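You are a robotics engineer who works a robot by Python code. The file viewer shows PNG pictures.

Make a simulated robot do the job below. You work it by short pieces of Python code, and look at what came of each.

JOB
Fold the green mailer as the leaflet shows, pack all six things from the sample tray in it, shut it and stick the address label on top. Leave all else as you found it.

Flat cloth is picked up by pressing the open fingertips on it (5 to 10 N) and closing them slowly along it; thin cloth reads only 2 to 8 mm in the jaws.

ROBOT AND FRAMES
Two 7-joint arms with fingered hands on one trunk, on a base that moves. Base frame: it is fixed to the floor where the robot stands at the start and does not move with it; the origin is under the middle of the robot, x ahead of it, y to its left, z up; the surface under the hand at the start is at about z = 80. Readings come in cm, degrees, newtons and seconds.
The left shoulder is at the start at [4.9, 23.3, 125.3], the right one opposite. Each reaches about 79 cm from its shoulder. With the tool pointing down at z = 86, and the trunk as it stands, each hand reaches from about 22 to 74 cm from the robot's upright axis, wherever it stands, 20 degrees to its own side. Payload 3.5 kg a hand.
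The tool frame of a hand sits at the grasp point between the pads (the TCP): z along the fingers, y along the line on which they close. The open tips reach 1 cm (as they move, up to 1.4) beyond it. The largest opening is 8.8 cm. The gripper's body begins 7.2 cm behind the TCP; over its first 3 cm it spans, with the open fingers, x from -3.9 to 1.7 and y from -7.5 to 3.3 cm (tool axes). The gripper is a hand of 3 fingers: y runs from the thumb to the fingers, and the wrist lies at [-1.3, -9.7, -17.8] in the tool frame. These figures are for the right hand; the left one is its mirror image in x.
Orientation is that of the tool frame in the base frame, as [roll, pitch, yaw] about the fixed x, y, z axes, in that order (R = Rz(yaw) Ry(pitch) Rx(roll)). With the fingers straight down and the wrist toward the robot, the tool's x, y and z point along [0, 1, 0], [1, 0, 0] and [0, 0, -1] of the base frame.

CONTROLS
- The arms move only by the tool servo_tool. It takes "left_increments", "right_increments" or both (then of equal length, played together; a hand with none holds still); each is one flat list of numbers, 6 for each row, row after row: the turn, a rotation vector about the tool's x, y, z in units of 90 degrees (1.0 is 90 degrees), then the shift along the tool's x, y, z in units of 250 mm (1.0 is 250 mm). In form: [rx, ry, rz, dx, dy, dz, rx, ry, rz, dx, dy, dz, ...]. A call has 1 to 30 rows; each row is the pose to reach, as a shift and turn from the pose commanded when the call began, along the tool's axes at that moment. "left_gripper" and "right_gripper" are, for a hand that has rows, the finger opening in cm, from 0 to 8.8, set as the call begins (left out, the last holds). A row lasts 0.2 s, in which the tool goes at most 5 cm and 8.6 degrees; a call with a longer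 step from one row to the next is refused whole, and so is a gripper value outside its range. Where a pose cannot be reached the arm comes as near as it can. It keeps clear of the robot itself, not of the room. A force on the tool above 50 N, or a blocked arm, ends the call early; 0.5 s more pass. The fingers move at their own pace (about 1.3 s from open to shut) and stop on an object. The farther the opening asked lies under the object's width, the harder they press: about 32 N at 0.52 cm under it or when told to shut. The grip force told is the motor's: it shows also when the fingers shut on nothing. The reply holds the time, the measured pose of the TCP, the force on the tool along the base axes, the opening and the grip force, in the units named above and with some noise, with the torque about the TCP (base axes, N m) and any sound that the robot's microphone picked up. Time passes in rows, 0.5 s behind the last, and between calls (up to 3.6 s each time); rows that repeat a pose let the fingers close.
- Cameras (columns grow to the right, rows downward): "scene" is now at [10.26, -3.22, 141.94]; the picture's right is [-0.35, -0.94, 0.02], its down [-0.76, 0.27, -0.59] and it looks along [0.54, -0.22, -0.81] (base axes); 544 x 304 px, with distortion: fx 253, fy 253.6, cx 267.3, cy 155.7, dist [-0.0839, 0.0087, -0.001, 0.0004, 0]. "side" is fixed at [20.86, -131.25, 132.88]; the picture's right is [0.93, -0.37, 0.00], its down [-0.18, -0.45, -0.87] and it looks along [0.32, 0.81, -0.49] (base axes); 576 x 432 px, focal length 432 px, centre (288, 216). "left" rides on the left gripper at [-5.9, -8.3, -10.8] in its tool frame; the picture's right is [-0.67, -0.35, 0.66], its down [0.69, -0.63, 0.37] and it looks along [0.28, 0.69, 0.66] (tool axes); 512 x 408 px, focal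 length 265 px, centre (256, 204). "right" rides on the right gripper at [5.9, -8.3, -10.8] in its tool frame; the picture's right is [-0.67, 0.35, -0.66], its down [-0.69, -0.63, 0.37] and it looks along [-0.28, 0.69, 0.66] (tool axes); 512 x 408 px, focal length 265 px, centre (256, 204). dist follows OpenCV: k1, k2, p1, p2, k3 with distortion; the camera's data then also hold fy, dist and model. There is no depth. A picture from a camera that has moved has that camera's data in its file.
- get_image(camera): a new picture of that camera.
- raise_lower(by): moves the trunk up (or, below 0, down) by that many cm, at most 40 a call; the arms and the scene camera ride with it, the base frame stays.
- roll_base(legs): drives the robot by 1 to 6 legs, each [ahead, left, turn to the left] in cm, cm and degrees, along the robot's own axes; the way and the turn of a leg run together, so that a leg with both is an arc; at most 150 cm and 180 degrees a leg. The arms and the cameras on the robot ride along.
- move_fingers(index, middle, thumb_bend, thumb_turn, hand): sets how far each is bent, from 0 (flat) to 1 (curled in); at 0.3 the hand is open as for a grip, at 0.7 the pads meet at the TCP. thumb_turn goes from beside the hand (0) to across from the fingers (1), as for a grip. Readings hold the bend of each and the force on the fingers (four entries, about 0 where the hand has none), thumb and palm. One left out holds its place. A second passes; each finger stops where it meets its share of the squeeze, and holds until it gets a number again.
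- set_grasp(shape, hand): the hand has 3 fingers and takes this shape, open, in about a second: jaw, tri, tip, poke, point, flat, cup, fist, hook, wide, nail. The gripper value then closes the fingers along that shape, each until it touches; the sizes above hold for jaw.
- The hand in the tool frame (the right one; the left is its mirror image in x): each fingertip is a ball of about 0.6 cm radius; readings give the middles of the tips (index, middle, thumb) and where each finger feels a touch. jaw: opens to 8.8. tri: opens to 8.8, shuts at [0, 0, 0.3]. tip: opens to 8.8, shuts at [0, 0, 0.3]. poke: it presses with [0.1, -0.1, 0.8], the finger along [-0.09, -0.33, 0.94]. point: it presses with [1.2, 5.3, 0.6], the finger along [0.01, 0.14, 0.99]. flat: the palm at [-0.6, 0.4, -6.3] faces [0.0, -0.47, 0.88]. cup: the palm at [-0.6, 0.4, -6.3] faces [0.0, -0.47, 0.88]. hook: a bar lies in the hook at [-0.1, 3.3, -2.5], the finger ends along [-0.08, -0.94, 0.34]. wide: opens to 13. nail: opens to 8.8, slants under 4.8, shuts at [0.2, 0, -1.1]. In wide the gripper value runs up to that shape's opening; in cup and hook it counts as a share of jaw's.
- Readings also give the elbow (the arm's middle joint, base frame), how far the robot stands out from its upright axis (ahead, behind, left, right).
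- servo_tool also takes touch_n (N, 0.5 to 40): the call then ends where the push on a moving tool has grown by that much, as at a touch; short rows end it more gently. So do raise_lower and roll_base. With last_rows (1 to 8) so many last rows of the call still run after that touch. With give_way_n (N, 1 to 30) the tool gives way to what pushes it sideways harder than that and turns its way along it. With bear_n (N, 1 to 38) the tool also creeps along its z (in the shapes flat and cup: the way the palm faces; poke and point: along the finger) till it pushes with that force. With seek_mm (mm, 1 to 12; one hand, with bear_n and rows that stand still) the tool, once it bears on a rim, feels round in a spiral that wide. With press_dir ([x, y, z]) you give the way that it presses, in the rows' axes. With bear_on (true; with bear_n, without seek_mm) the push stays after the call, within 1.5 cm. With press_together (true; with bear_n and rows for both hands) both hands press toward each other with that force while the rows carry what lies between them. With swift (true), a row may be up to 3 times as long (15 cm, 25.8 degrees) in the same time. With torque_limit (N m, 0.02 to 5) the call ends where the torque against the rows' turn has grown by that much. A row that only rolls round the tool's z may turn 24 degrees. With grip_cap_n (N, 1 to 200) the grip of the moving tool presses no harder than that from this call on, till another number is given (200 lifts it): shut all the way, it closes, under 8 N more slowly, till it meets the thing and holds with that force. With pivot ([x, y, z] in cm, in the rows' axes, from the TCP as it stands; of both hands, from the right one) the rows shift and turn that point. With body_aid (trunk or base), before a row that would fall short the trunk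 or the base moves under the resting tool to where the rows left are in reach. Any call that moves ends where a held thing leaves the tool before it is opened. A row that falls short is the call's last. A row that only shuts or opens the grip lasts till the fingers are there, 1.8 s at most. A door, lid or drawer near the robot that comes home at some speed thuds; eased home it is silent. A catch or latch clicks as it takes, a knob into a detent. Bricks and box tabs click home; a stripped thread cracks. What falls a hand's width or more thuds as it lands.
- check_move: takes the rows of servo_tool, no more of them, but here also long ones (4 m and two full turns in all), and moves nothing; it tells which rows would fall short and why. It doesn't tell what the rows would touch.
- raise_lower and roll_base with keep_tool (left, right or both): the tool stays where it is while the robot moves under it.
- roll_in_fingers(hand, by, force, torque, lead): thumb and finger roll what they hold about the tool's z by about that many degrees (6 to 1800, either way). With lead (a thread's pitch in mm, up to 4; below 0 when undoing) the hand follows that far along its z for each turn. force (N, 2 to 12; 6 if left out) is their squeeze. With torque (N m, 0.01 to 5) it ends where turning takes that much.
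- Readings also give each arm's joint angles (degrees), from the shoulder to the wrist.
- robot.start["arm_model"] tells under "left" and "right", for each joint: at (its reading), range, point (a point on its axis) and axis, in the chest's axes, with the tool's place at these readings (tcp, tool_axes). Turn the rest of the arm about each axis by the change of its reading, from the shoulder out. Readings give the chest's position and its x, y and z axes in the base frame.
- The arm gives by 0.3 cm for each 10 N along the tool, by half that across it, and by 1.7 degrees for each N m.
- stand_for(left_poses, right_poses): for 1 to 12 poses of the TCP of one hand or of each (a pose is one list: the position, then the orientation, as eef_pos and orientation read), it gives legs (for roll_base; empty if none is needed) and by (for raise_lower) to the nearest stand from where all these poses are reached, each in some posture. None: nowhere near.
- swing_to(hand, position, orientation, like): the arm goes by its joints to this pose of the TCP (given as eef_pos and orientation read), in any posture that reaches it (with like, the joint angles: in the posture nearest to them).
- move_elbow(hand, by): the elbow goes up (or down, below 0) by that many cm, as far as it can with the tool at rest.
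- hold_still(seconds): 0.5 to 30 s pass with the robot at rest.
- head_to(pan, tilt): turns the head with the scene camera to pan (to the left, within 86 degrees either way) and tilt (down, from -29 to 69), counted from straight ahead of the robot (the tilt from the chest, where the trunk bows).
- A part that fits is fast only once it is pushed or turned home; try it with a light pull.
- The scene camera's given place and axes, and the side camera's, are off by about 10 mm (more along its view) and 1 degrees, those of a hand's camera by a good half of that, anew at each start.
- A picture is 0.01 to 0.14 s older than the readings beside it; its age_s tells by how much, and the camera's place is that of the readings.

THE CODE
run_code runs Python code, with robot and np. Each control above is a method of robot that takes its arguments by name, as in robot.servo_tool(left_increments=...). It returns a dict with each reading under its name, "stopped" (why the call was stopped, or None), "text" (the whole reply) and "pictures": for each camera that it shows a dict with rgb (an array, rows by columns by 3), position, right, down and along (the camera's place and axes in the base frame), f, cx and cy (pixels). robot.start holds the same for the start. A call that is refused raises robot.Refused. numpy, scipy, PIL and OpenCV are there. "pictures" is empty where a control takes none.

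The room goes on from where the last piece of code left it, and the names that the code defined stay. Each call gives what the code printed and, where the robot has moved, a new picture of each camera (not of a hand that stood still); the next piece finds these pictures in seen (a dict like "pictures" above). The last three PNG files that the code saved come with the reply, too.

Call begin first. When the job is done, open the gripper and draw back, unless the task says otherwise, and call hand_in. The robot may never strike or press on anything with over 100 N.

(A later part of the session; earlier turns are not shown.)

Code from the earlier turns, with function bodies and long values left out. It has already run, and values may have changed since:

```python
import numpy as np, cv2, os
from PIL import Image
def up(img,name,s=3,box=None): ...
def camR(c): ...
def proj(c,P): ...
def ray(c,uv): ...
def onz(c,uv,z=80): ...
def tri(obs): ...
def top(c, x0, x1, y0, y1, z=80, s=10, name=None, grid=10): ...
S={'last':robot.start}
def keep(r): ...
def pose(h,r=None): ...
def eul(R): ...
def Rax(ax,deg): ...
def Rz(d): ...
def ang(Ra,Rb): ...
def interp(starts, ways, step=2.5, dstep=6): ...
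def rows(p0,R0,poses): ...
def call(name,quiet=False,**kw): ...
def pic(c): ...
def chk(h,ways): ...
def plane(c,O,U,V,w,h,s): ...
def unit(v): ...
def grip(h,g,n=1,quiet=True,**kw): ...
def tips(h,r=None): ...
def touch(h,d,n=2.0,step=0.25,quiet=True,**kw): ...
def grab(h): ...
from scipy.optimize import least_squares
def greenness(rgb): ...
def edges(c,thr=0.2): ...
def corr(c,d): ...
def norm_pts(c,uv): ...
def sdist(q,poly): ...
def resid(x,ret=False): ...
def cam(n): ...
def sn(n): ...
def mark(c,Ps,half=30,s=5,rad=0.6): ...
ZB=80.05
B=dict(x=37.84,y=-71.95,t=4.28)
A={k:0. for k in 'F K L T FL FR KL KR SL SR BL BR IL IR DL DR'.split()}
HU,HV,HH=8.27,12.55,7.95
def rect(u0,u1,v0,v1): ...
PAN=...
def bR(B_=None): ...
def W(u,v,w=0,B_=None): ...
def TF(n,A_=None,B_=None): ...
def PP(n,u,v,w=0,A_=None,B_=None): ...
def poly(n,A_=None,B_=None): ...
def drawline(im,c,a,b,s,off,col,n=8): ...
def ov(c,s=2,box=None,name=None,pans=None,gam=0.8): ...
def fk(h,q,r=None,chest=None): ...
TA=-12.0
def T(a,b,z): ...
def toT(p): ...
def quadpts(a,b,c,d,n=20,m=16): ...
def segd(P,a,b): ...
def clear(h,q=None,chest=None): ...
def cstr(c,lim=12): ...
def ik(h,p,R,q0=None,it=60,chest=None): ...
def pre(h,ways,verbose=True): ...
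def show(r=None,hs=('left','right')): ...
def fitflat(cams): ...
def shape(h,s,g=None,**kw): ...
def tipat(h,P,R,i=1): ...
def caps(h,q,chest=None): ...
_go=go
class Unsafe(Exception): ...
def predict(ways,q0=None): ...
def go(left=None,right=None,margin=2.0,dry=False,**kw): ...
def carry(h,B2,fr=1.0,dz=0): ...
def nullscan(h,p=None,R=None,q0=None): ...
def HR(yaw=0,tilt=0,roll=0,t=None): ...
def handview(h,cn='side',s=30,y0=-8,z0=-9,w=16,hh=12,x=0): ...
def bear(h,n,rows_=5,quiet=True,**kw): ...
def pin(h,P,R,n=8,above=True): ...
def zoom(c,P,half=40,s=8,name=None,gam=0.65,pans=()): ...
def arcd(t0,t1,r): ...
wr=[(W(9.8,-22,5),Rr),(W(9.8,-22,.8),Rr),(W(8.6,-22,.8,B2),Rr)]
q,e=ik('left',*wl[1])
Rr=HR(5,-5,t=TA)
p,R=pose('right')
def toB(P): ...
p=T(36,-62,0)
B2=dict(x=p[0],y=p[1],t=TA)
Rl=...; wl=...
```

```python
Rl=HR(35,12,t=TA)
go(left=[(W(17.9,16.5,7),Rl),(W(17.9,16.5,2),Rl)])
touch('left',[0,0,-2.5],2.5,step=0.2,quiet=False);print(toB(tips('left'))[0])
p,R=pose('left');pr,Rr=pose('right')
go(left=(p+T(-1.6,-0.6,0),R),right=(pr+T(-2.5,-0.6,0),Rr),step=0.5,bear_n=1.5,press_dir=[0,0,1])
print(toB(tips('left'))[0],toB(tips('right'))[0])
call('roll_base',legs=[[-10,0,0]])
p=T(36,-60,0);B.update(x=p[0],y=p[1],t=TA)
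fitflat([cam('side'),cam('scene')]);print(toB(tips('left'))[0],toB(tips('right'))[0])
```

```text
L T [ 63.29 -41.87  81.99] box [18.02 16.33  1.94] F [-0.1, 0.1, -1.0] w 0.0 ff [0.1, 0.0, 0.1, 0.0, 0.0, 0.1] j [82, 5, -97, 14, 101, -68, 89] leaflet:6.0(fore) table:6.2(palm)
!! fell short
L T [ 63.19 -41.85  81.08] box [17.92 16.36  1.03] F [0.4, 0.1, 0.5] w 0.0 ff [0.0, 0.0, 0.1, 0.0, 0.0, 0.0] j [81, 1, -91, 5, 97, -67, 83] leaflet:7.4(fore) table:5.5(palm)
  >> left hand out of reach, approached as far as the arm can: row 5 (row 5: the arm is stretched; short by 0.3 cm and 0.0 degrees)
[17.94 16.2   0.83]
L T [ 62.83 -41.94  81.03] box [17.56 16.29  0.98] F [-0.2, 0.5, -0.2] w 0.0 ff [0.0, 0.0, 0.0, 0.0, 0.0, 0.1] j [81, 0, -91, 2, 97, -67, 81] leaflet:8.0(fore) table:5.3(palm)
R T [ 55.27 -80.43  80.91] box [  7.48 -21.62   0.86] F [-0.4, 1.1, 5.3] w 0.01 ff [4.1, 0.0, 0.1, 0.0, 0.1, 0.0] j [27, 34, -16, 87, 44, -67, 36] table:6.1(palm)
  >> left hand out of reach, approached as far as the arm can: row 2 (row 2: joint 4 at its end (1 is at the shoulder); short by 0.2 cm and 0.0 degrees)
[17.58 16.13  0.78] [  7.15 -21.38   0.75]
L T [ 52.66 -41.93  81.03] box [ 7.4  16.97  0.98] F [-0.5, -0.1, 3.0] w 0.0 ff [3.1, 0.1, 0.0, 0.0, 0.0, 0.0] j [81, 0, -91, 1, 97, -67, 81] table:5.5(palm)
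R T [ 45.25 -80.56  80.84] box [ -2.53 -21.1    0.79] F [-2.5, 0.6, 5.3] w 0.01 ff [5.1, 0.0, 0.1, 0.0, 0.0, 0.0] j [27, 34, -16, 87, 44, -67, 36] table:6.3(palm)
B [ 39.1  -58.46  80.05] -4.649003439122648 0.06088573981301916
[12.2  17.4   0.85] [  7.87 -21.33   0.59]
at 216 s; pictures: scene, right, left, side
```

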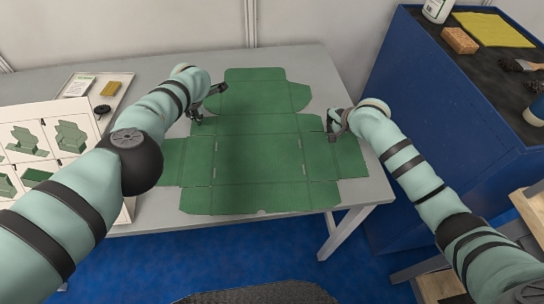

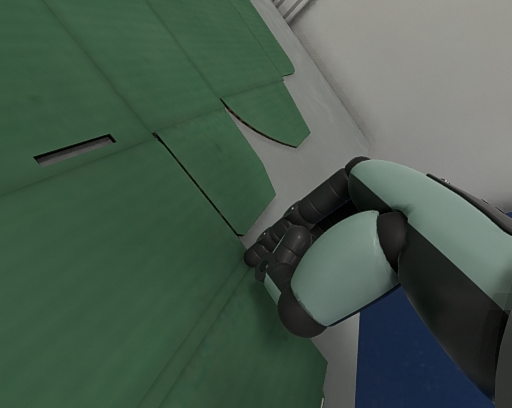

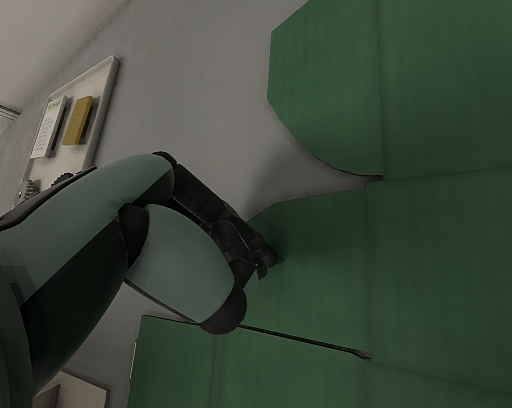

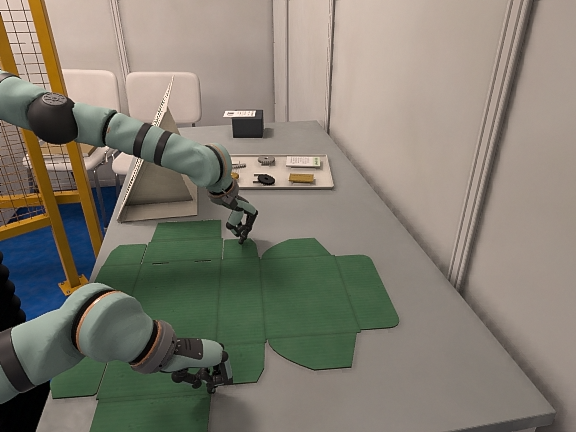

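```python
p,R=pose('left')
_go(left=(p+T(-2,0,4),R))
Rl=HR(15,10,t=TA)
go(left=[(W(9.8,21.4,5),Rl),(W(9.8,21.4,2),Rl)])
touch('left',[0,0,-2.5],2.5,step=0.2,quiet=False);print(toB(tips('left'))[0])
pr,Rr=pose('right')
go(right=(pr+T(0.6,-3.8,3),Rr),quiet=True)
p,R=pose('left')
go(left=(p+T(-6.5,-4.0,0),R),step=0.5,bear_n=1.5,press_dir=[float(a) for a in R.T@[0,0,-1]])
p=T(36.5,-61,0);B.update(x=p[0],y=p[1],t=TA)
fitflat([cam('side'),cam('scene')]);print(toB(tips('left'))[0],toB(tips('right'))[0])
```

```text
!! fell short
L T [ 52.93 -42.15  81.27] box [12.46 17.38  1.22] F [0.2, 0.1, 0.2] w 0.0 ff [0.0, 0.1, 0.1, 0.0, 0.1, 0.1] j [81, -1, -90, 0, 98, -67, 80] table:5.6(palm)
  >> left hand out of reach, approached as far as the arm can: row 1 (row 1: joint 4 at its end (1 is at the shoulder); short by 2.0 cm and 0.0 degrees)
Traceback (most recent call last):
  File "code36", line 5, in <module>
    go(left=[(W(9.8,21.4,5),Rl),(W(9.8,21.4,2),Rl)])
    ~~^^^^^^^^^^^^^^^^^^^^^^^^^^^^^^^^^^^^^^^^^^^^^^
  File "code25", line 41, in go
    if bad: raise Unsafe(str(bad))
            ^^^^^^^^^^^^^^^^^^^^^^
Unsafe: [('left', 'ik', np.float64(4.379731093396632), array([ 80,   3, -84,   2,  98, -61,  51]))]
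at 217 s; pictures: scene, side
```

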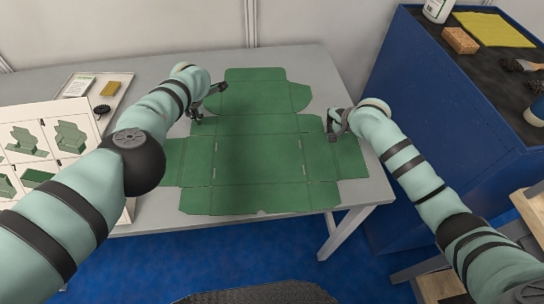

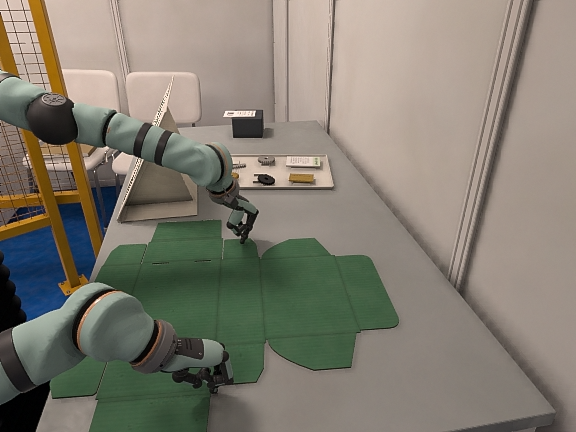

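```python
call('raise_lower',by=7)
Rl=HR(25,10,t=TA); P=T(48,-43,90)
q0=np.array(S['last']['left_joint angles']);q1=q0.copy();q1[3]=45;q1[2]=-100;q1[1]=12
q,e=ik('left',P,Rl,q1);print(q,e)
for f in np.linspace(0,1,6):
    qq=q0+(q-q0)*f; print(toT(fk('left',qq)[1]),cstr(clear('left',qq)))
```

```text
L T [ 53.06 -41.82  91.47] box [12.57 17.72 11.42] F [0.1, 0.3, 1.4] w 0.0 ff [0.0, 0.0, 0.0, 0.1, 0.0, 0.1] j [78, 1, -61, 8, 67, -71, 85] 
R T [ 45.18 -80.31  87.71] box [  7.82 -21.29   7.66] F [-0.4, 0.4, -0.2] w 0.01 ff [0.1, 0.1, 0.1, 0.1, 0.0, 0.0] j [27, 31, -16, 81, 44, -65, 33] 
[ 77.76  21.52 -89.02  53.07  81.63 -73.81 104.87] 0.00047637053734499385
[ 52.81 -41.89  91.7 ] leaflet:11.7(fore2)
[ 53.85 -42.76  93.05] leaflet:11.4(fore2)
[ 53.83 -43.47  93.53] leaflet:10.9(fore2)
[ 52.82 -43.85  93.11] leaflet:10.3(fore2)
[ 50.86 -43.74  91.88] leaflet:9.6(fore2)
[ 48. -43.  90.] leaflet:8.7(fore2)
at 218 s; pictures: scene, right, left, side
```

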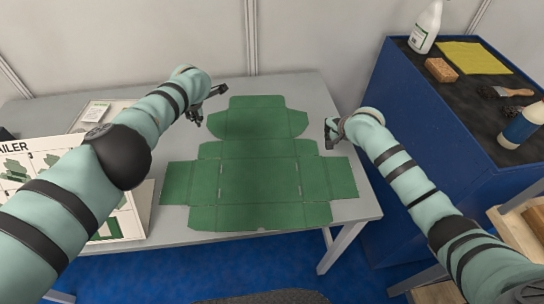

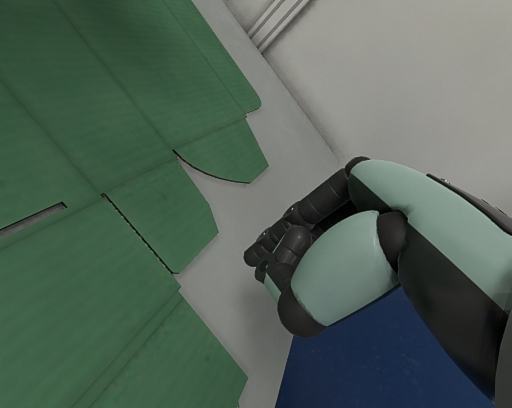

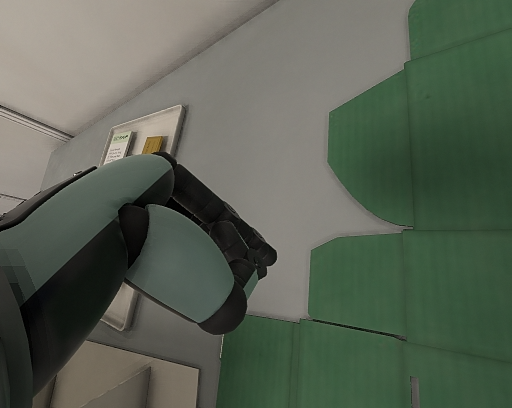

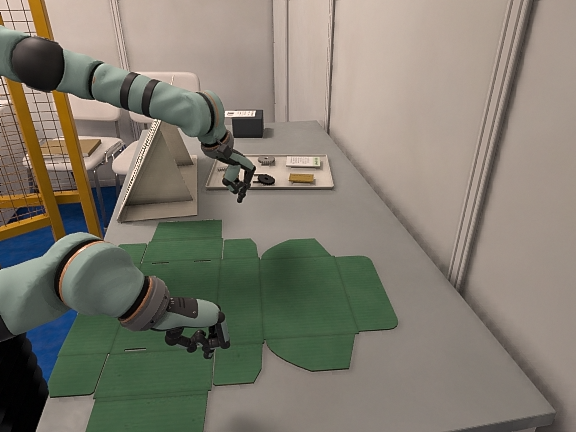

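```python
def swing(h,P,R,q=None):
    a=dict(hand=h,position=[float(v) for v in P],orientation=[float(v) for v in eul(R)])
    if q is not None: a['like']=[float(v) for v in q]
    r=keep(robot.swing_to(**a)); show(r,(h,)); return r
_ik=ik
def ik(h,p,R,q0=None,it=60,chest=None):
    q,e=_ik(h,p,R,q0,it,chest)
    if q[3]<27: e=max(e,1.01+(27-q[3])/10)
    return q,e
swing('left',P,Rl,q)
go(left=(T(44,-46,97),Rl),right=(T(38,-80,98),HR(5,0,t=TA)),quiet=True)
call('raise_lower',by=-7)
Rl=HR(15,5,t=TA)
go(left=[(W(9.8,21.4,5),Rl),(W(9.8,21.4,2),Rl)],dry=True)
```

```text
L T [ 47.88 -42.95  89.99] box [ 7.49 16.17  9.94] F [-0.1, -0.3, 0.0] w 0.0 ff [0.0, 0.0, 0.0, 0.1, 0.0, 0.1] j [76, 22, -85, 54, 79, -76, 105] 
L T [ 44.06 -46.02  90.16] box [ 3.93 12.8  10.11] F [0.4, 1.0, -0.3] w 0.0 ff [0.0, 0.1, 0.0, 0.0, 0.1, 0.0] j [78, 30, -73, 80, 83, -102, 125] leaflet:6.3(fore)
R T [ 38.09 -79.82  91.03] box [  0.72 -21.37  10.98] F [0.1, -0.6, 0.0] w 0.01 ff [0.0, 0.0, 0.0, 0.0, 0.1, 0.1] j [28, 52, -20, 113, 66, -90, 61] 
DRY left ikerr 0.0 [ 69  30 -73  62  63 -72  92] leaflet:0.4(fore2) table:6.6(palm) mutual 21.0
at 224 s; pictures: scene, right, left, side
```

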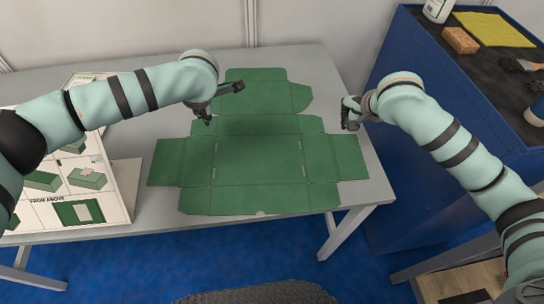

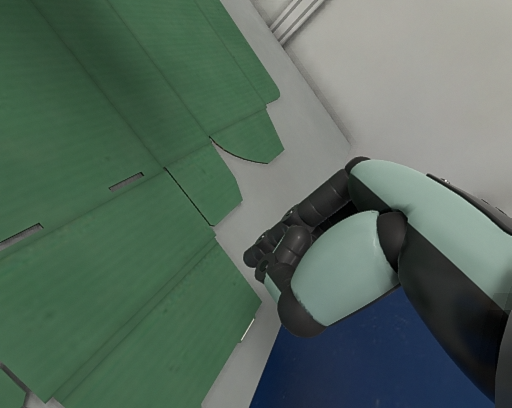

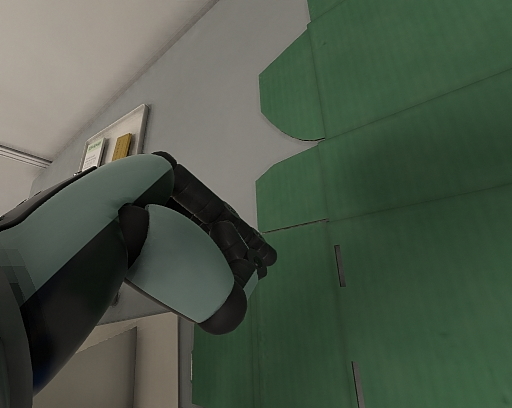

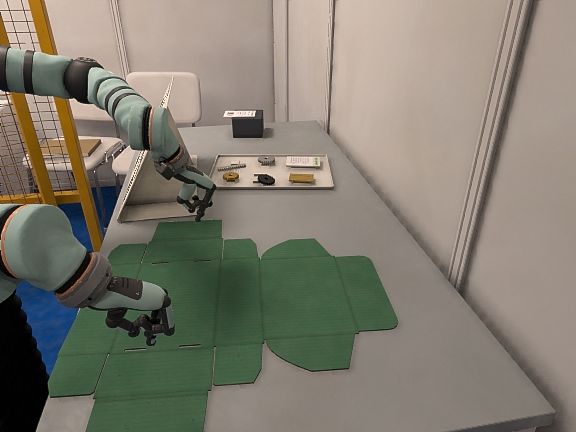

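```python
Rl=HR(35,0,roll=12,t=TA)
print(toT(Rl@[1.3,-9.7,-17.8]))
wl=[(W(9.8,21.4,6),Rl),(W(9.8,21.4,2),Rl)]
bad=go(left=wl+[(W(9.8,21.4,.8),Rl),(W(9.8,21.4,.8)+T(-6.5,-4,0),Rl)],dry=True)
if not bad:
    go(left=wl)
    touch('left',[0,0,-2.5],2.5,step=0.2,quiet=False);print(toB(tips('left'))[0])
    p,R=pose('left')
    go(left=(p+T(-6.5,-4.0,0),R),step=0.5,bear_n=1.5,press_dir=[float(a) for a in R.T@[0,0,-1]])
    p=T(36.5,-61,0);B.update(x=p[0],y=p[1],t=TA)
    fitflat([cam('side'),cam('scene')]);print(toB(tips('left'))[0],toB(tips('right'))[0])
```

```text
[-6.55 -7.55 17.68]
DRY left ikerr 0.0 [  73   19  -81   63   73 -106  131] leaflet:4.7(fore) table:5.5(palm) mutual 19.6
L T [ 50.7  -38.01  82.  ] box [ 9.9  21.32  1.95] F [1.4, -0.1, 0.0] w 0.0 ff [0.0, 0.1, 0.1, 0.0, 0.0, 0.0] j [75, 17, -79, 45, 69, -92, 112] leaflet:4.8(fore) table:6.9(palm)
L T [ 50.66 -37.9   80.91] box [ 9.85 21.43  0.86] F [0.6, 0.3, 0.9] w 0.0 ff [0.1, 0.0, 0.0, 0.0, 0.0, 0.0] j [75, 16, -79, 43, 68, -90, 112] leaflet:4.8(fore) table:5.9(palm)
STOPPED stopped in row 7 (left hand): the force on the tool changed by as much as was asked; the commanded pose now lies on the row's line
[ 9.99 21.32  0.63]
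L T [ 44.17 -42.13  81.2 ] box [ 3.73 16.69  1.15] F [0.4, -0.8, 3.7] w 0.0 ff [3.7, 0.1, 0.0, 0.0, 0.1, 0.0] j [72, 20, -79, 65, 72, -108, 132] leaflet:5.8(fore) table:6.2(palm)
B [ 36.79 -61.57  80.05] 1.5087023552876442 0.05569612128110943
[ 8.06 19.18  0.83] [  0.81 -18.18  10.77]
at 231 s; pictures: scene, left, side
```

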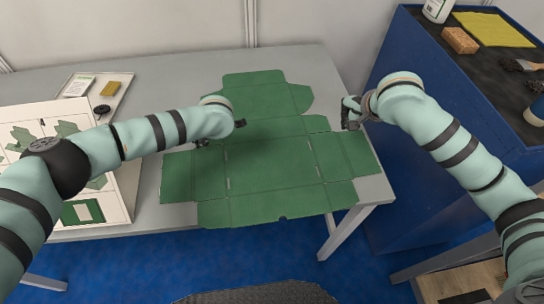

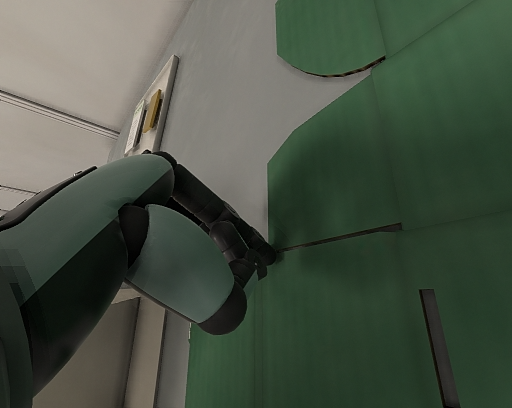

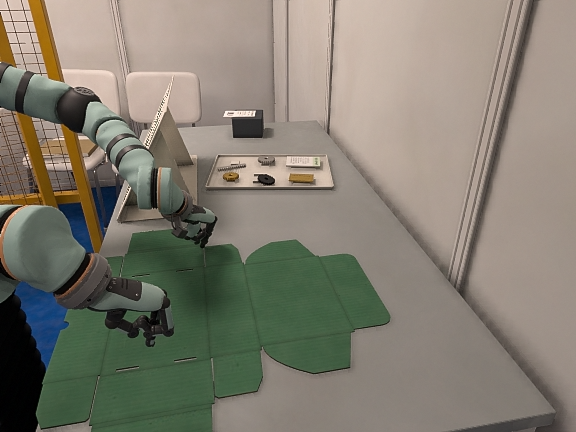

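```python
go(left=[(pose('left')[0]+[0,0,4],None),(W(0,8,8),HR(-15,25))],quiet=True)
shape('left','jaw',0)
pin('left',W(0,8,0),HR(-15,25),8)
def fingers(h,**k):
    call('move_fingers',quiet=True,hand=h,**k);call('hold_still',quiet=True,seconds=0.8);return np.array(S['last'][h+'_fingertips'])
shape('right','nail',3.5);print(fingers('right',index=0.1,middle=0.1))
Rr=HR(15,-20)
go(right=[tipat('right',W(-18.5,-6,6),Rr,2),tipat('right',W(-18.5,-6,-1.4),Rr,2)])
print(toB(tips('right')))
Image.fromarray(np.hstack([zoom(cam('scene'),tips('right')[2],40,7,pans=['F']),zoom(cam('right'),tips('right')[2],140,2,pans=['F'])])).save('a.png')
```

```text
L T [ 36.68 -53.53  82.01] box [0.1  8.04 1.96] F [-0.49, 0.84, 7.25] w 0.18 ff [24.9, 0.0, 0.0, 0.0, 0.1, 0.0] j [68, 18, -67, 72, 81, -91, 80] leaflet:7.2(fore) table:5.3(palm)
[[ 0.8   7.16 -1.  ]
 [-0.94  5.78 -0.23]
 [-0.06 -2.42 -1.04]]
R T [ 20.99 -67.17  78.43] box [-15.95  -5.18  -1.62] F [0.4, -0.1, 0.8] w 8.17 ff [0.1, 0.0, 0.0, 0.1, 0.0, 0.0] j [-8, 39, -40, 128, -6, -53, 63] table:3.7(cam)
[[-10.    -2.73   1.95]
 [ -8.92  -4.19   1.56]
 [-18.44  -5.77  -1.43]]
at 254 s; pictures: scene, right, left, side, a.png
```

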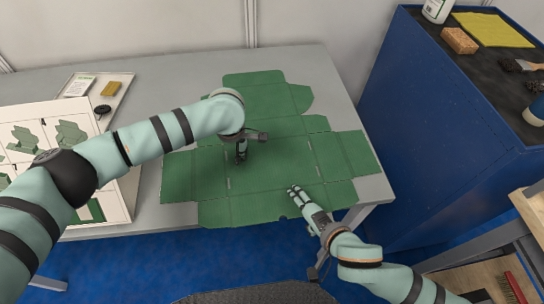

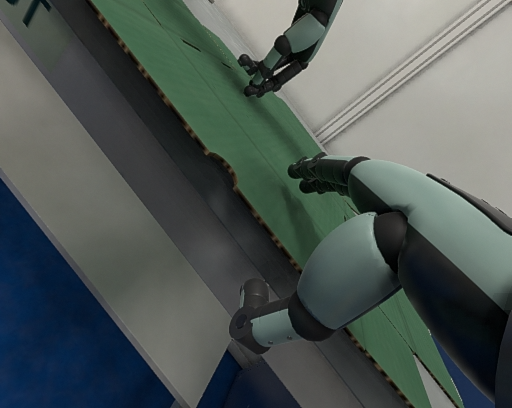

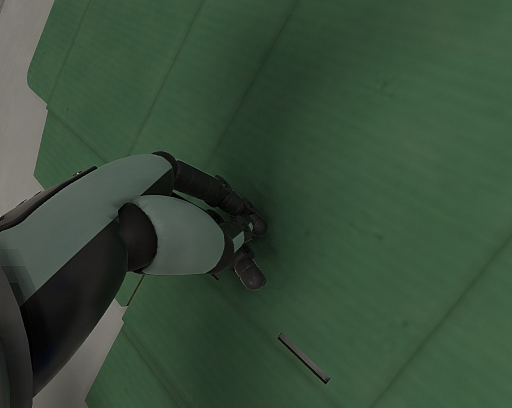

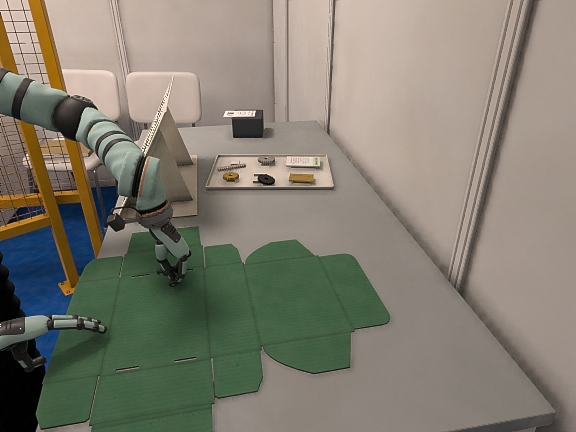

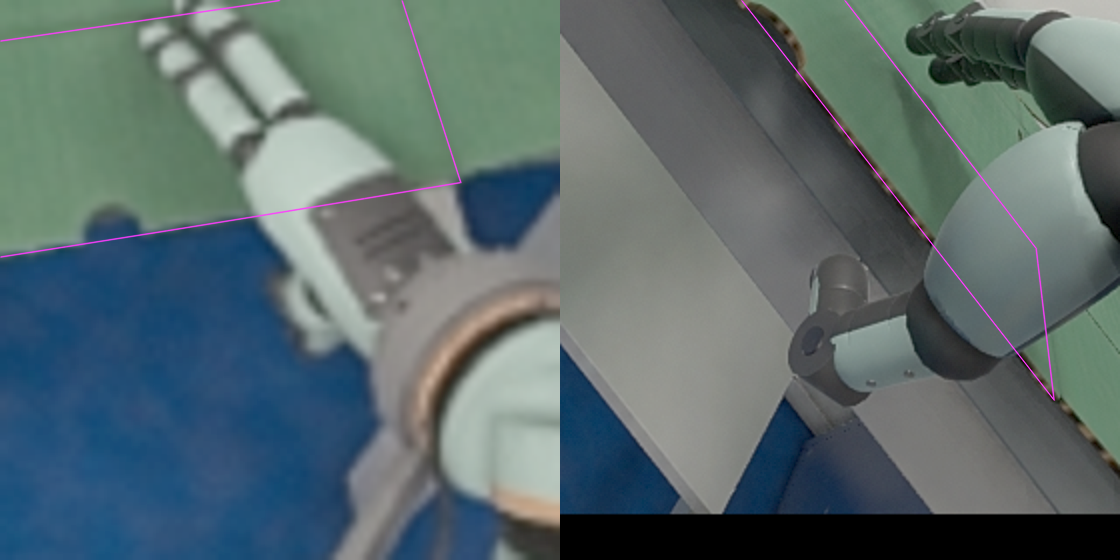

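```python
print(S['last']['right_fingertips'],toB(tips('left')))
def hinge_pt(n,u,v,w,angle):
    a=dict(A);a[n]=angle; return PP(n,u,v,w,a)
go(right=tipat('right',W(-15.3,-6,-1.2),Rr,2),step=0.8)
for t0,t1 in ((0,10),(10,25),(25,45),(45,65)):
    w=[tipat('right',hinge_pt('F',-15.2,-6,-0.75,t),HR(15-t/13,-20+t/4.),2) for t in np.linspace(t0,t1,5)[1:]]
    r=go(right=w,step=0.6,hold=2,quiet=True);print(t1,r['right_finger forces'],r['right_mean force'],r['left_mean force'],r['stopped'])
A['F']=65
ov(cam('side'),3,(0,190,300,432),'a.png',pans=['F','FL','FR','base']);
```

```text
[[0.84, 7.22, -1.15], [-0.85, 7.71, -0.55], [0.07, -2.34, -1.06]] [[ 1.66  7.09  0.84]
 [-0.37  8.97  2.65]
 [ 2.15  7.23  1.86]]
R T [ 24.17 -67.29  78.65] box [-12.77  -5.38  -1.4 ] F [-2.2, -0.1, -0.3] w 8.27 ff [0.1, 0.0, 0.0, 0.0, 2.4, 0.0] j [-2, 38, -38, 125, -1, -54, 62] table:4.0(cam)
10 [0.1, 0.0, 0.0, 0.0, 5.6, 0.1] [-3.85, 0.84, -3.02] [-0.41, 1.28, 8.0] None
25 [0.1, 0.0, 0.0, 0.0, 3.9, 0.0] [-3.19, -0.66, -3.51] [1.79, -0.69, 10.11] None
45 [0.0, 0.1, 0.0, 0.1, 5.4, 0.0] [-5.12, -1.97, -3.12] [3.32, -0.45, 10.3] None
65 [0.0, 0.1, 0.0, 0.0, 5.3, 0.0] [-5.79, -2.5, -2.07] [4.37, 0.5, 7.38] None
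at 261 s; pictures: scene, right, left, side, a.png
```

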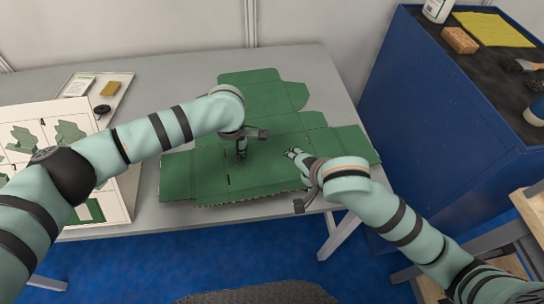

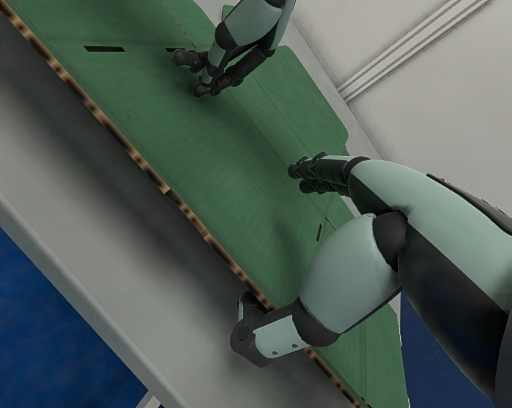

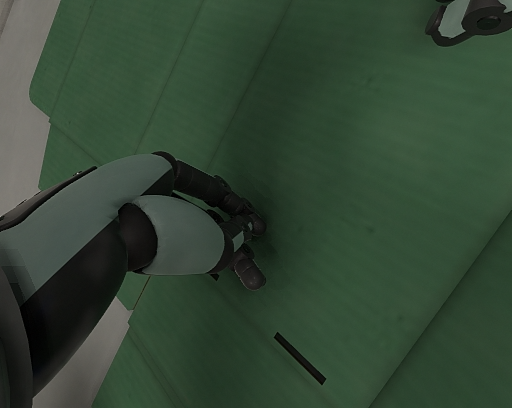

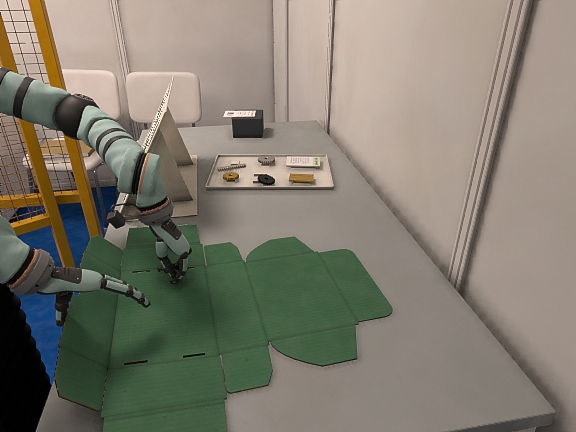

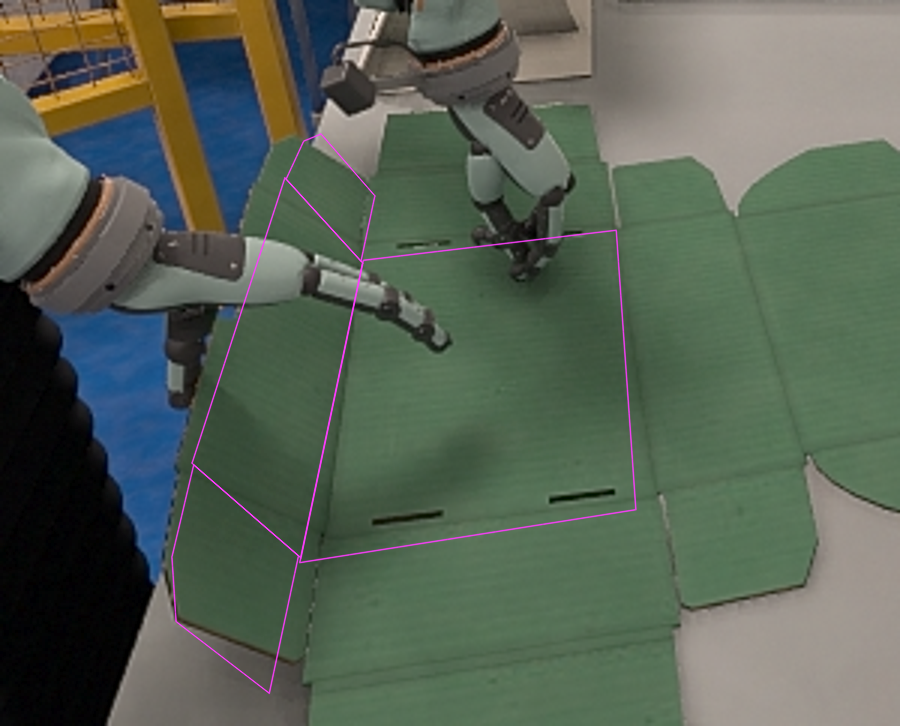

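```python
def segs(A_,B_,pans=None):
    a=[];b=[]
    for n in (pans or PAN):
        q=poly(n,A_,B_); a.append(q);b.append(np.roll(q,-1,0))
    return np.vstack(a),np.vstack(b)
def fit3(cams,keys,scales=(6,2,0.8),prior=None,extra=None,verbose=True,pans=None):
    E=[(c,norm_pts(c,edges(c))[:,:2]) for c in cams]
    def get(y):
        A_=dict(A);B_=dict(B)
        for k,v in zip(keys,y): (A_ if k in A else B_)[k]=v
        if 'z' not in keys and ('p' in keys or 'r' in keys): B_['z']=ZB+abs(np.sin(np.radians(B_.get('p',0))))*HU+abs(np.sin(np.radians(B_.get('r',0))))*HV
        return A_,B_
    y0=np.array([A[k] if k in A else B.get(k,ZB if k=='z' else 0.) for k in keys],float)
    sg=np.array([(prior or {}).get(k,30. if k in A else 5.) for k in keys])
    def f(y):
        A_,B_=get(y); a,b=segs(A_,B_,pans); out=[]
        for c,e in E:
            qa=(a-c['position'])@camR(c).T;qb=(b-c['position'])@camR(c).T; ok=(qa[:,2]>2)&(qb[:,2]>2)
            pa=qa[ok,:2]/qa[ok,2:];pb=qb[ok,:2]/qb[ok,2:]; d=pb-pa
            t=np.clip(((e[:,None]-pa)*d).sum(-1)/((d*d).sum(-1)+1e-12),0,1); r=e[:,None]-(pa+t[...,None]*d); D=np.linalg.norm(r,axis=-1); i=D.argmin(1);k=np.arange(len(e))
            out.append(D[k,i]*np.sign(d[i,0]*r[k,i,1]-d[i,1]*r[k,i,0])*c['f'])
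        for c,n,uvw,px in (extra or []): out.append(np.tile((proj(c,PP(n,*uvw,A_=A_,B_=B_)[None])[0]-px),10))
        return np.concatenate(out+[(y-y0)/sg])
    y=y0
    for fs in scales: y=least_squares(f,y,loss='cauchy',f_scale=fs,max_nfev=25,x_scale=[5 if k in A else 1 for k in keys]).x
    A_,B_=get(y);A.update(A_);B.update(B_); r=abs(f(y))
    if verbose: print('FIT',toT(W(0,0)),'t %.1f'%(B['t']-TA),{k:round(float(v),1) for k,v in zip(keys,y) if k not in 'xyt'},'med %.2f in %.2f'%(np.median(r),(r<1.5).mean()))
B['t']+=5;B['p']=3;A['F']=52
cs=cam('side');cc=cam('scene')
fit3([cs,cc],['x','y','t','p','F','K'])
ov(cs,2.5,(20,200,420,432),'a.png');
```

```text
FIT [ 36.79 -61.57  80.48] t 6.5 {'p': 3.0, 'F': 48.8, 'K': -0.0} med 2.35 in 0.30
at 261 s; pictures: a.png
```

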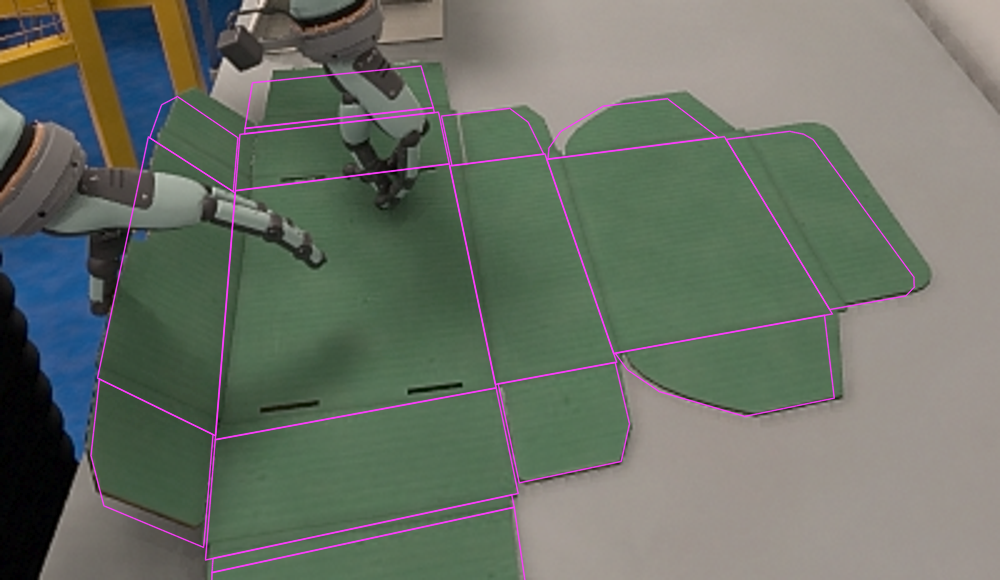

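```python
def fit3(cams,keys,scales=(8,3,1),prior=None,extra=None,verbose=True,pans=None,efun=None):
    E=[(c,norm_pts(c,(efun or edges)(c))[:,:2]) for c in cams]
    def get(y):
        A_=dict(A);B_=dict(B)
        for k,v in zip(keys,y): (A_ if k in A else B_)[k]=float(v)
        if 'z' not in keys: B_['z']=ZB+abs(np.sin(np.radians(B_.get('p',0))))*HU+abs(np.sin(np.radians(B_.get('r',0))))*HV
        return A_,B_
    y0=np.array([A[k] if k in A else B.get(k,ZB if k=='z' else 0.) for k in keys],float)
    sg=np.array([(prior or {}).get(k,20. if k in A else 5.) for k in keys])
    def pr(y):
        A_,B_=get(y); a,b=segs(A_,B_,pans); out=[]
        for c,e in E:
            qa=(a-c['position'])@camR(c).T;qb=(b-c['position'])@camR(c).T
            out.append((qa[:,:2]/np.maximum(qa[:,2:],.5),qb[:,:2]/np.maximum(qb[:,2:],.5)))
        ex=[np.tile(proj(c,PP(n,*uvw,A_=A_,B_=B_)[None])[0]-px,10) for c,n,uvw,px in (extra or [])]
        return out,(np.concatenate(ex) if ex else np.zeros(0))
    y=y0.copy()
    for fs in scales:
        for it in range(8):
            P_,ex=pr(y); M=[]
            for (c,e),(pa,pb) in zip(E,P_):
                d=pb-pa;t=np.clip(((e[:,None]-pa)*d).sum(-1)/((d*d).sum(-1)+1e-12),0,1); r=e[:,None]-(pa+t[...,None]*d); D=np.linalg.norm(r,axis=-1); i=D.argmin(1);k=np.arange(len(e))
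                M.append((i,t[k,i][:,None],r[k,i]/(D[k,i][:,None]+1e-12)))
            def res(y):
                P_,ex=pr(y); return np.concatenate([((e-(pa[i]*(1-t)+pb[i]*t))*n).sum(1)*c['f'] for (c,e),(pa,pb),(i,t,n) in zip(E,P_,M)]+[ex])
            r=res(y); J=np.stack([(res(y+np.eye(len(y))[j]*0.01)-r)/0.01 for j in range(len(y))],1)
            w=1/(1+(r/fs)**2)**2
            if len(ex): w[-len(ex):]=1
            H=J.T@(J*w[:,None])+np.diag(9/sg**2); y=y-np.linalg.solve(H,J.T@(w*r)+9*(y-y0)/sg**2)
    A_,B_=get(y);A.update(A_);B.update(B_); r=abs(r); sd=np.sqrt(np.diag(np.linalg.inv(H)))*2
    if verbose: print('FIT',toT(W(0,0)),'t %.1f'%(B['t']-TA),' '.join('%s=%.1f(%.1f)'%(k,v,s) for k,v,s in zip(keys,y,sd) if k not in ('x','y','t')),'med %.2f in %.2f'%(np.median(r),(r<1.5).mean()))
fit3([cs,cc],['x','y','t','p','F','K'])
ov(cs,2.5,(20,200,420,432),'a.png');
```

```text
FIT [ 37.62 -61.49  80.86] t 4.2 p=5.6(0.6) F=41.7(1.8) K=5.8(0.7) med 0.24 in 0.89
at 261 s; pictures: a.png
```

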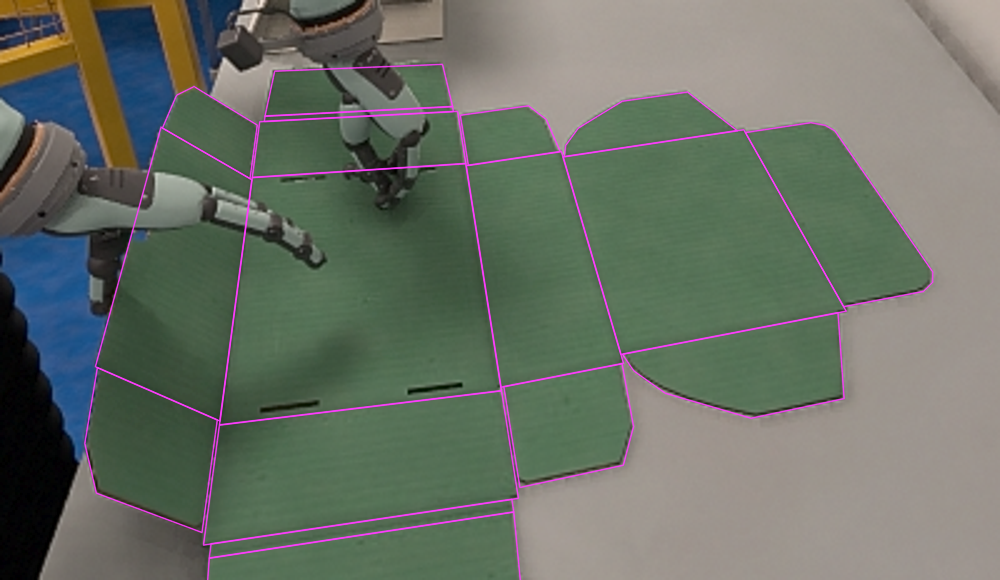

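```python
def pdir(h,d=(0,0,-1)): return [float(a) for a in pose(h)[1].T@np.array(d,float)]
bear('left',18,10,quiet=False,bear_on=True,press_dir=pdir('left'))
print(toB(tips('left')))
B['p']=1;A['K']=1;A['F']=55
fit3([cam('side'),cam('scene')],['x','y','t','p','F','K']); print(toB(tips('right')),S['last']['right_finger forces'])
```

```text
L T [ 37.09 -53.48  81.92] box [-0.05  8.03  1.06] F [4.6, 0.55, 12.79] w 0.19 ff [21.2, 0.2, 0.0, 0.1, 0.0, 0.0] j [67, 18, -67, 71, 80, -90, 79] leaflet:7.0(fore) table:4.9(palm)
[[ 1.18  7.04  0.47]
 [-0.57  8.96  1.71]
 [ 2.14  7.19  1.17]]
FIT [ 37.36 -61.45  80.42] t 3.8 p=2.6(0.6) F=53.4(1.1) K=2.8(0.6) med 0.25 in 0.90
[[ -3.12  -3.12   6.19]
 [ -2.34  -4.73   5.66]
 [-12.81  -5.32   5.06]] [0.0, 0.1, 0.0, 0.1, 4.4, 0.0]
at 263 s; pictures: scene, left, side
```

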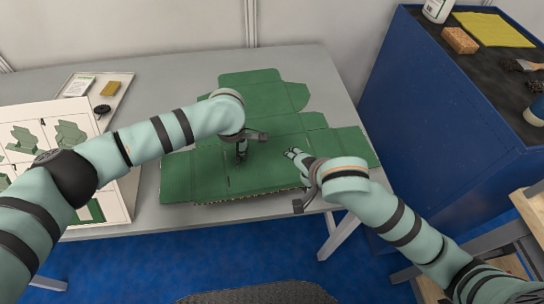

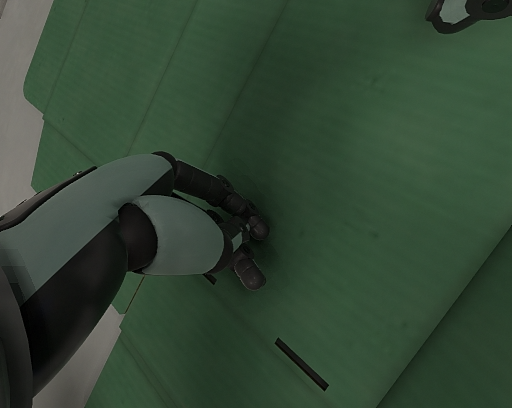

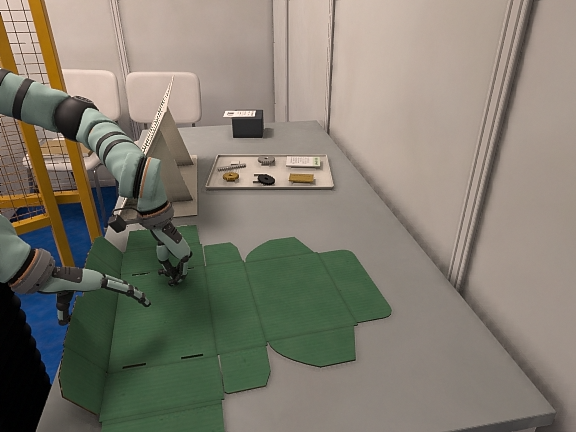

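```python
bear('left',18,14,quiet=False,bear_on=True,press_dir=pdir('left'))
B['p']=0.5;A['K']=.5;A['F']=60
fit3([cam('side'),cam('scene')],['x','y','t','p','F','K'])
for t0,t1 in ((A['F'],80),(80,100)):
    w=[tipat('right',hinge_pt('F',-15.0,-5.5,-0.75,t),HR(8,-4+(t-60)/8.),2) for t in np.linspace(t0,t1,5)[1:]]
    r=go(right=w,step=0.6,hold=3,quiet=True);print(t1,r['right_finger forces'],r['right_mean force'],r['left_mean force'],r['stopped'])
A['F']=95
cs=cam('side');fit3([cs,cam('scene')],['x','y','t','p','F','K'])
ov(cs,2.5,(20,200,420,432),'a.png');
```

```text
L T [ 37.   -53.72  81.52] box [0.1  7.74 1.11] F [6.24, -1.6, 16.19] w 0.13 ff [23.6, 0.0, 0.0, 0.0, 0.0, 0.0] j [67, 17, -67, 70, 80, -90, 79] leaflet:7.2(fore) table:4.7(palm)
FIT [ 37.34 -61.48  80.08] t 4.1 p=-0.2(0.4) F=59.5(1.0) K=-0.1(0.6) med 0.26 in 0.92
80 [0.0, 0.0, 0.0, 0.1, 3.7, 0.1] [-3.36, 1.26, -0.67] [6.58, -2.09, 18.71] None
100 [0.0, 0.0, 0.0, 0.0, 3.0, 0.0] [-2.92, 1.99, -0.24] [6.12, -2.31, 18.45] None
FIT [ 37.36 -61.48  80.06] t 4.2 p=-0.1(0.4) F=99.3(0.7) K=0.1(0.7) med 0.21 in 0.93
at 270 s; pictures: scene, right, left, side, a.png
```

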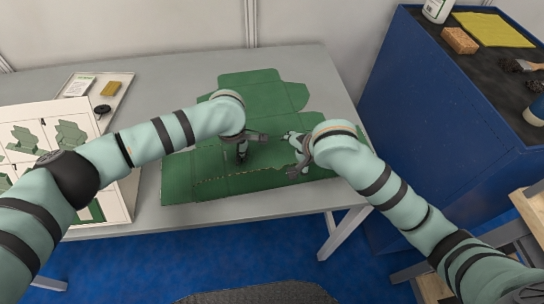

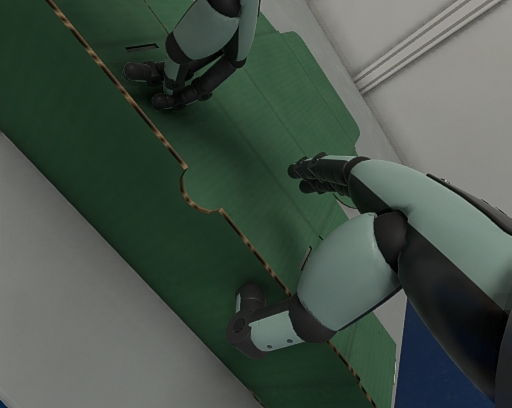

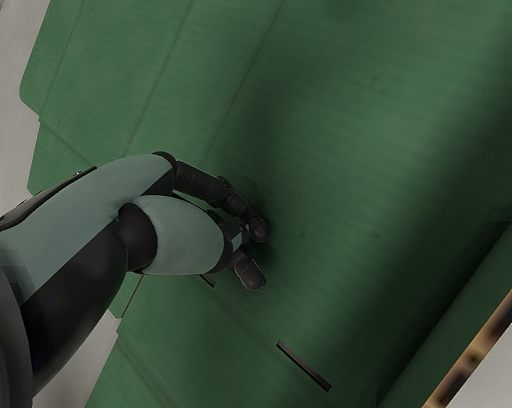

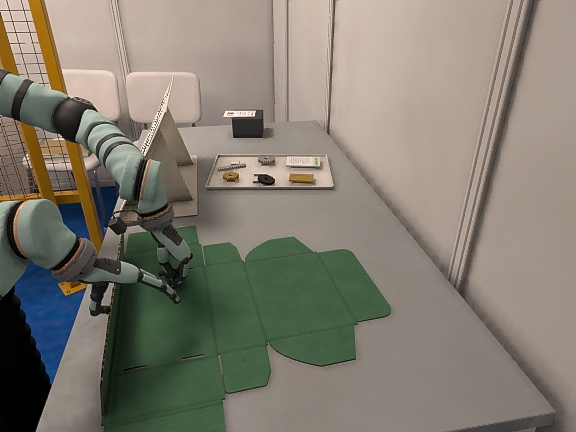

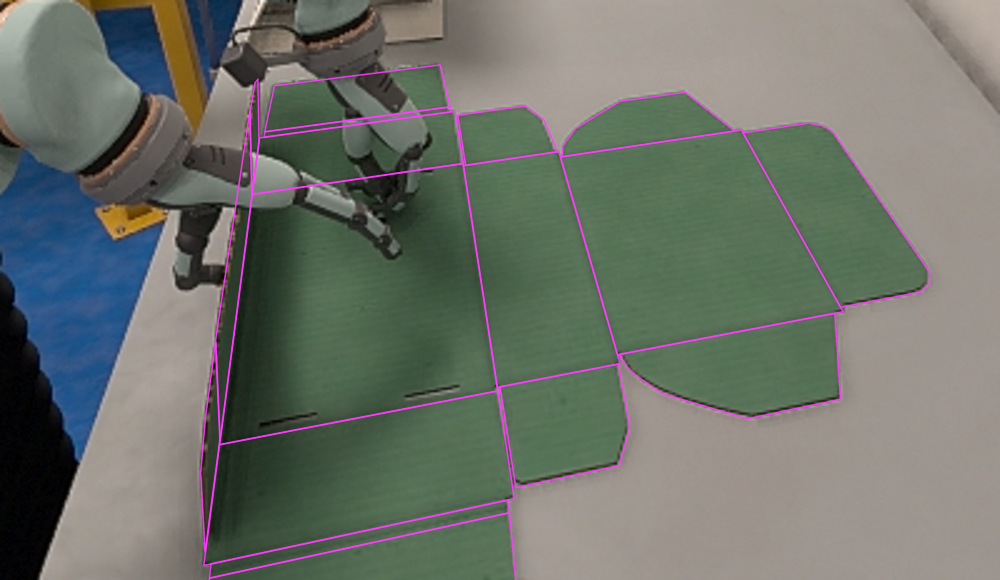

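```python
def farc(t): return tipat('right',hinge_pt('F',-15.0,-5.5,-0.75,t),HR(8,-4+(t-60)/8.),2)
for t in (93,86,79,72,65,58,50):
    r=go(right=farc(t),step=0.6,hold=2,quiet=True);print(t,r['right_finger forces'][4],r['right_mean force'],toB(tips('right'))[2])
    if r['right_finger forces'][4]<0.15: break
A['F']=t+3
fit3([cam('side'),cam('scene')],['x','y','t','F'])
```

```text
93 2.3 [-2.11, 1.36, 0.49] [-8.34 -5.62  6.78]
86 2.0 [-1.78, 0.43, 0.55] [-9.63 -5.29  6.61]
79 0.9 [-0.65, 0.67, 0.1] [-10.04  -5.68   6.51]
72 0.5 [-0.63, -0.18, -0.06] [-11.08  -5.58   6.24]
65 0.0 [-0.21, 0.09, 0.41] [-11.9   -5.43   5.85]
FIT [ 37.34 -61.46  80.06] t 4.1 F=65.2(0.7) med 0.25 in 0.90
at 274 s; pictures: scene, right, side
```

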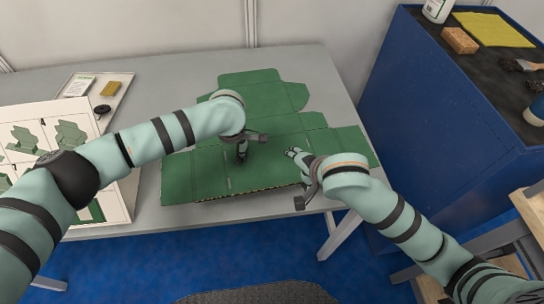

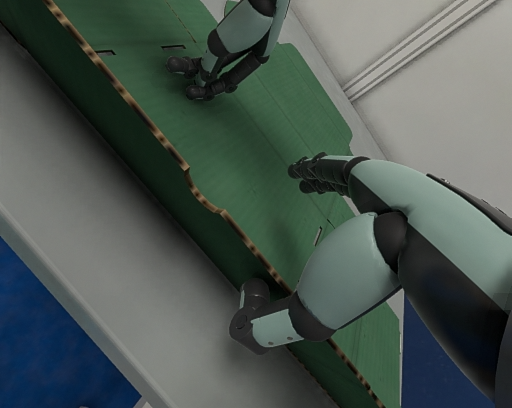

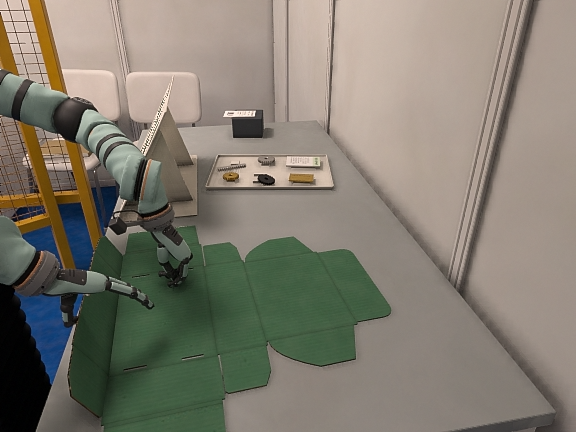

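```python
go(left=(W(3.8,7,4),HR(-15,25)),quiet=True)
shape('left','jaw',1.2)
def pin(h,P,R,n=16,above=True):
    if above: go(**{h:[(P+[0,0,5],R),(P+[0,0,1.9],R)]},quiet=True)
    touch(h,[0,0,-2.5],min(n,8),step=0.2)
    return bear(h,n,10,quiet=False,bear_on=True,press_dir=pdir(h))
pin('left',W(3.8,7,0),HR(-15,25),16,above=False);print(toB(tips('left')))
def farc(t): return tipat('right',hinge_pt('F',-15.0,-5.5,-0.75,t),HR(5,min(0,-4+(t-60)/8.)),2)
for t0,t1 in ((65,100),(100,115),(115,128)):
    r=go(right=[farc(t) for t in np.linspace(t0,t1,5)[1:]],step=0.7,hold=3,quiet=True);print(t1,r['right_finger forces'],r['right_mean force'],r['left_mean force'],r['stopped'])
A['F']=126
fit3([cam('side'),cam('scene')],['x','y','t','F'])
for t in (110,100,95,90,85,80,75):
    r=go(right=farc(t),step=0.6,hold=2,quiet=True);print(t,r['right_finger forces'][4])
    if r['right_finger forces'][4]<0.15: break
go(right=farc(t-8),step=0.6,hold=2,quiet=True)
A['F']=t
fit3([cam('side'),cam('scene')],['x','y','t','F'])
```

```text
L T [ 40.24 -54.08  81.7 ] box [3.42 7.15 1.63] F [2.46, 0.07, 14.94] w 1.22 ff [11.8, 7.1, 0.1, 0.0, 0.1, 0.0] j [71, 11, -65, 55, 81, -88, 71] table:4.8(palm)
[[4.04 6.46 0.98]
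 [4.51 7.82 0.9 ]
 [2.21 7.49 1.99]]
100 [0.0, 0.0, 0.0, 0.0, 2.6, 0.0] [-2.52, 0.28, -0.47] [0.06, 1.06, 16.52] None
115 [0.1, 0.1, 0.0, 0.0, 3.6, 0.0] [-3.64, 0.96, 1.41] [1.75, -0.29, 15.48] None
128 [0.0, 0.1, 0.0, 0.0, 4.1, 0.0] [-4.26, 0.92, 1.49] [2.88, -1.29, 16.19] None
FIT [ 37.64 -61.61  80.06] t 5.2 F=134.5(6.0) med 0.21 in 0.94
110 1.7
100 0.9
95 0.7
90 0.4
85 0.1
FIT [ 37.66 -61.6   80.06] t 5.3 F=86.1(0.5) med 0.22 in 0.93
at 296 s; pictures: scene, right, left, side
```

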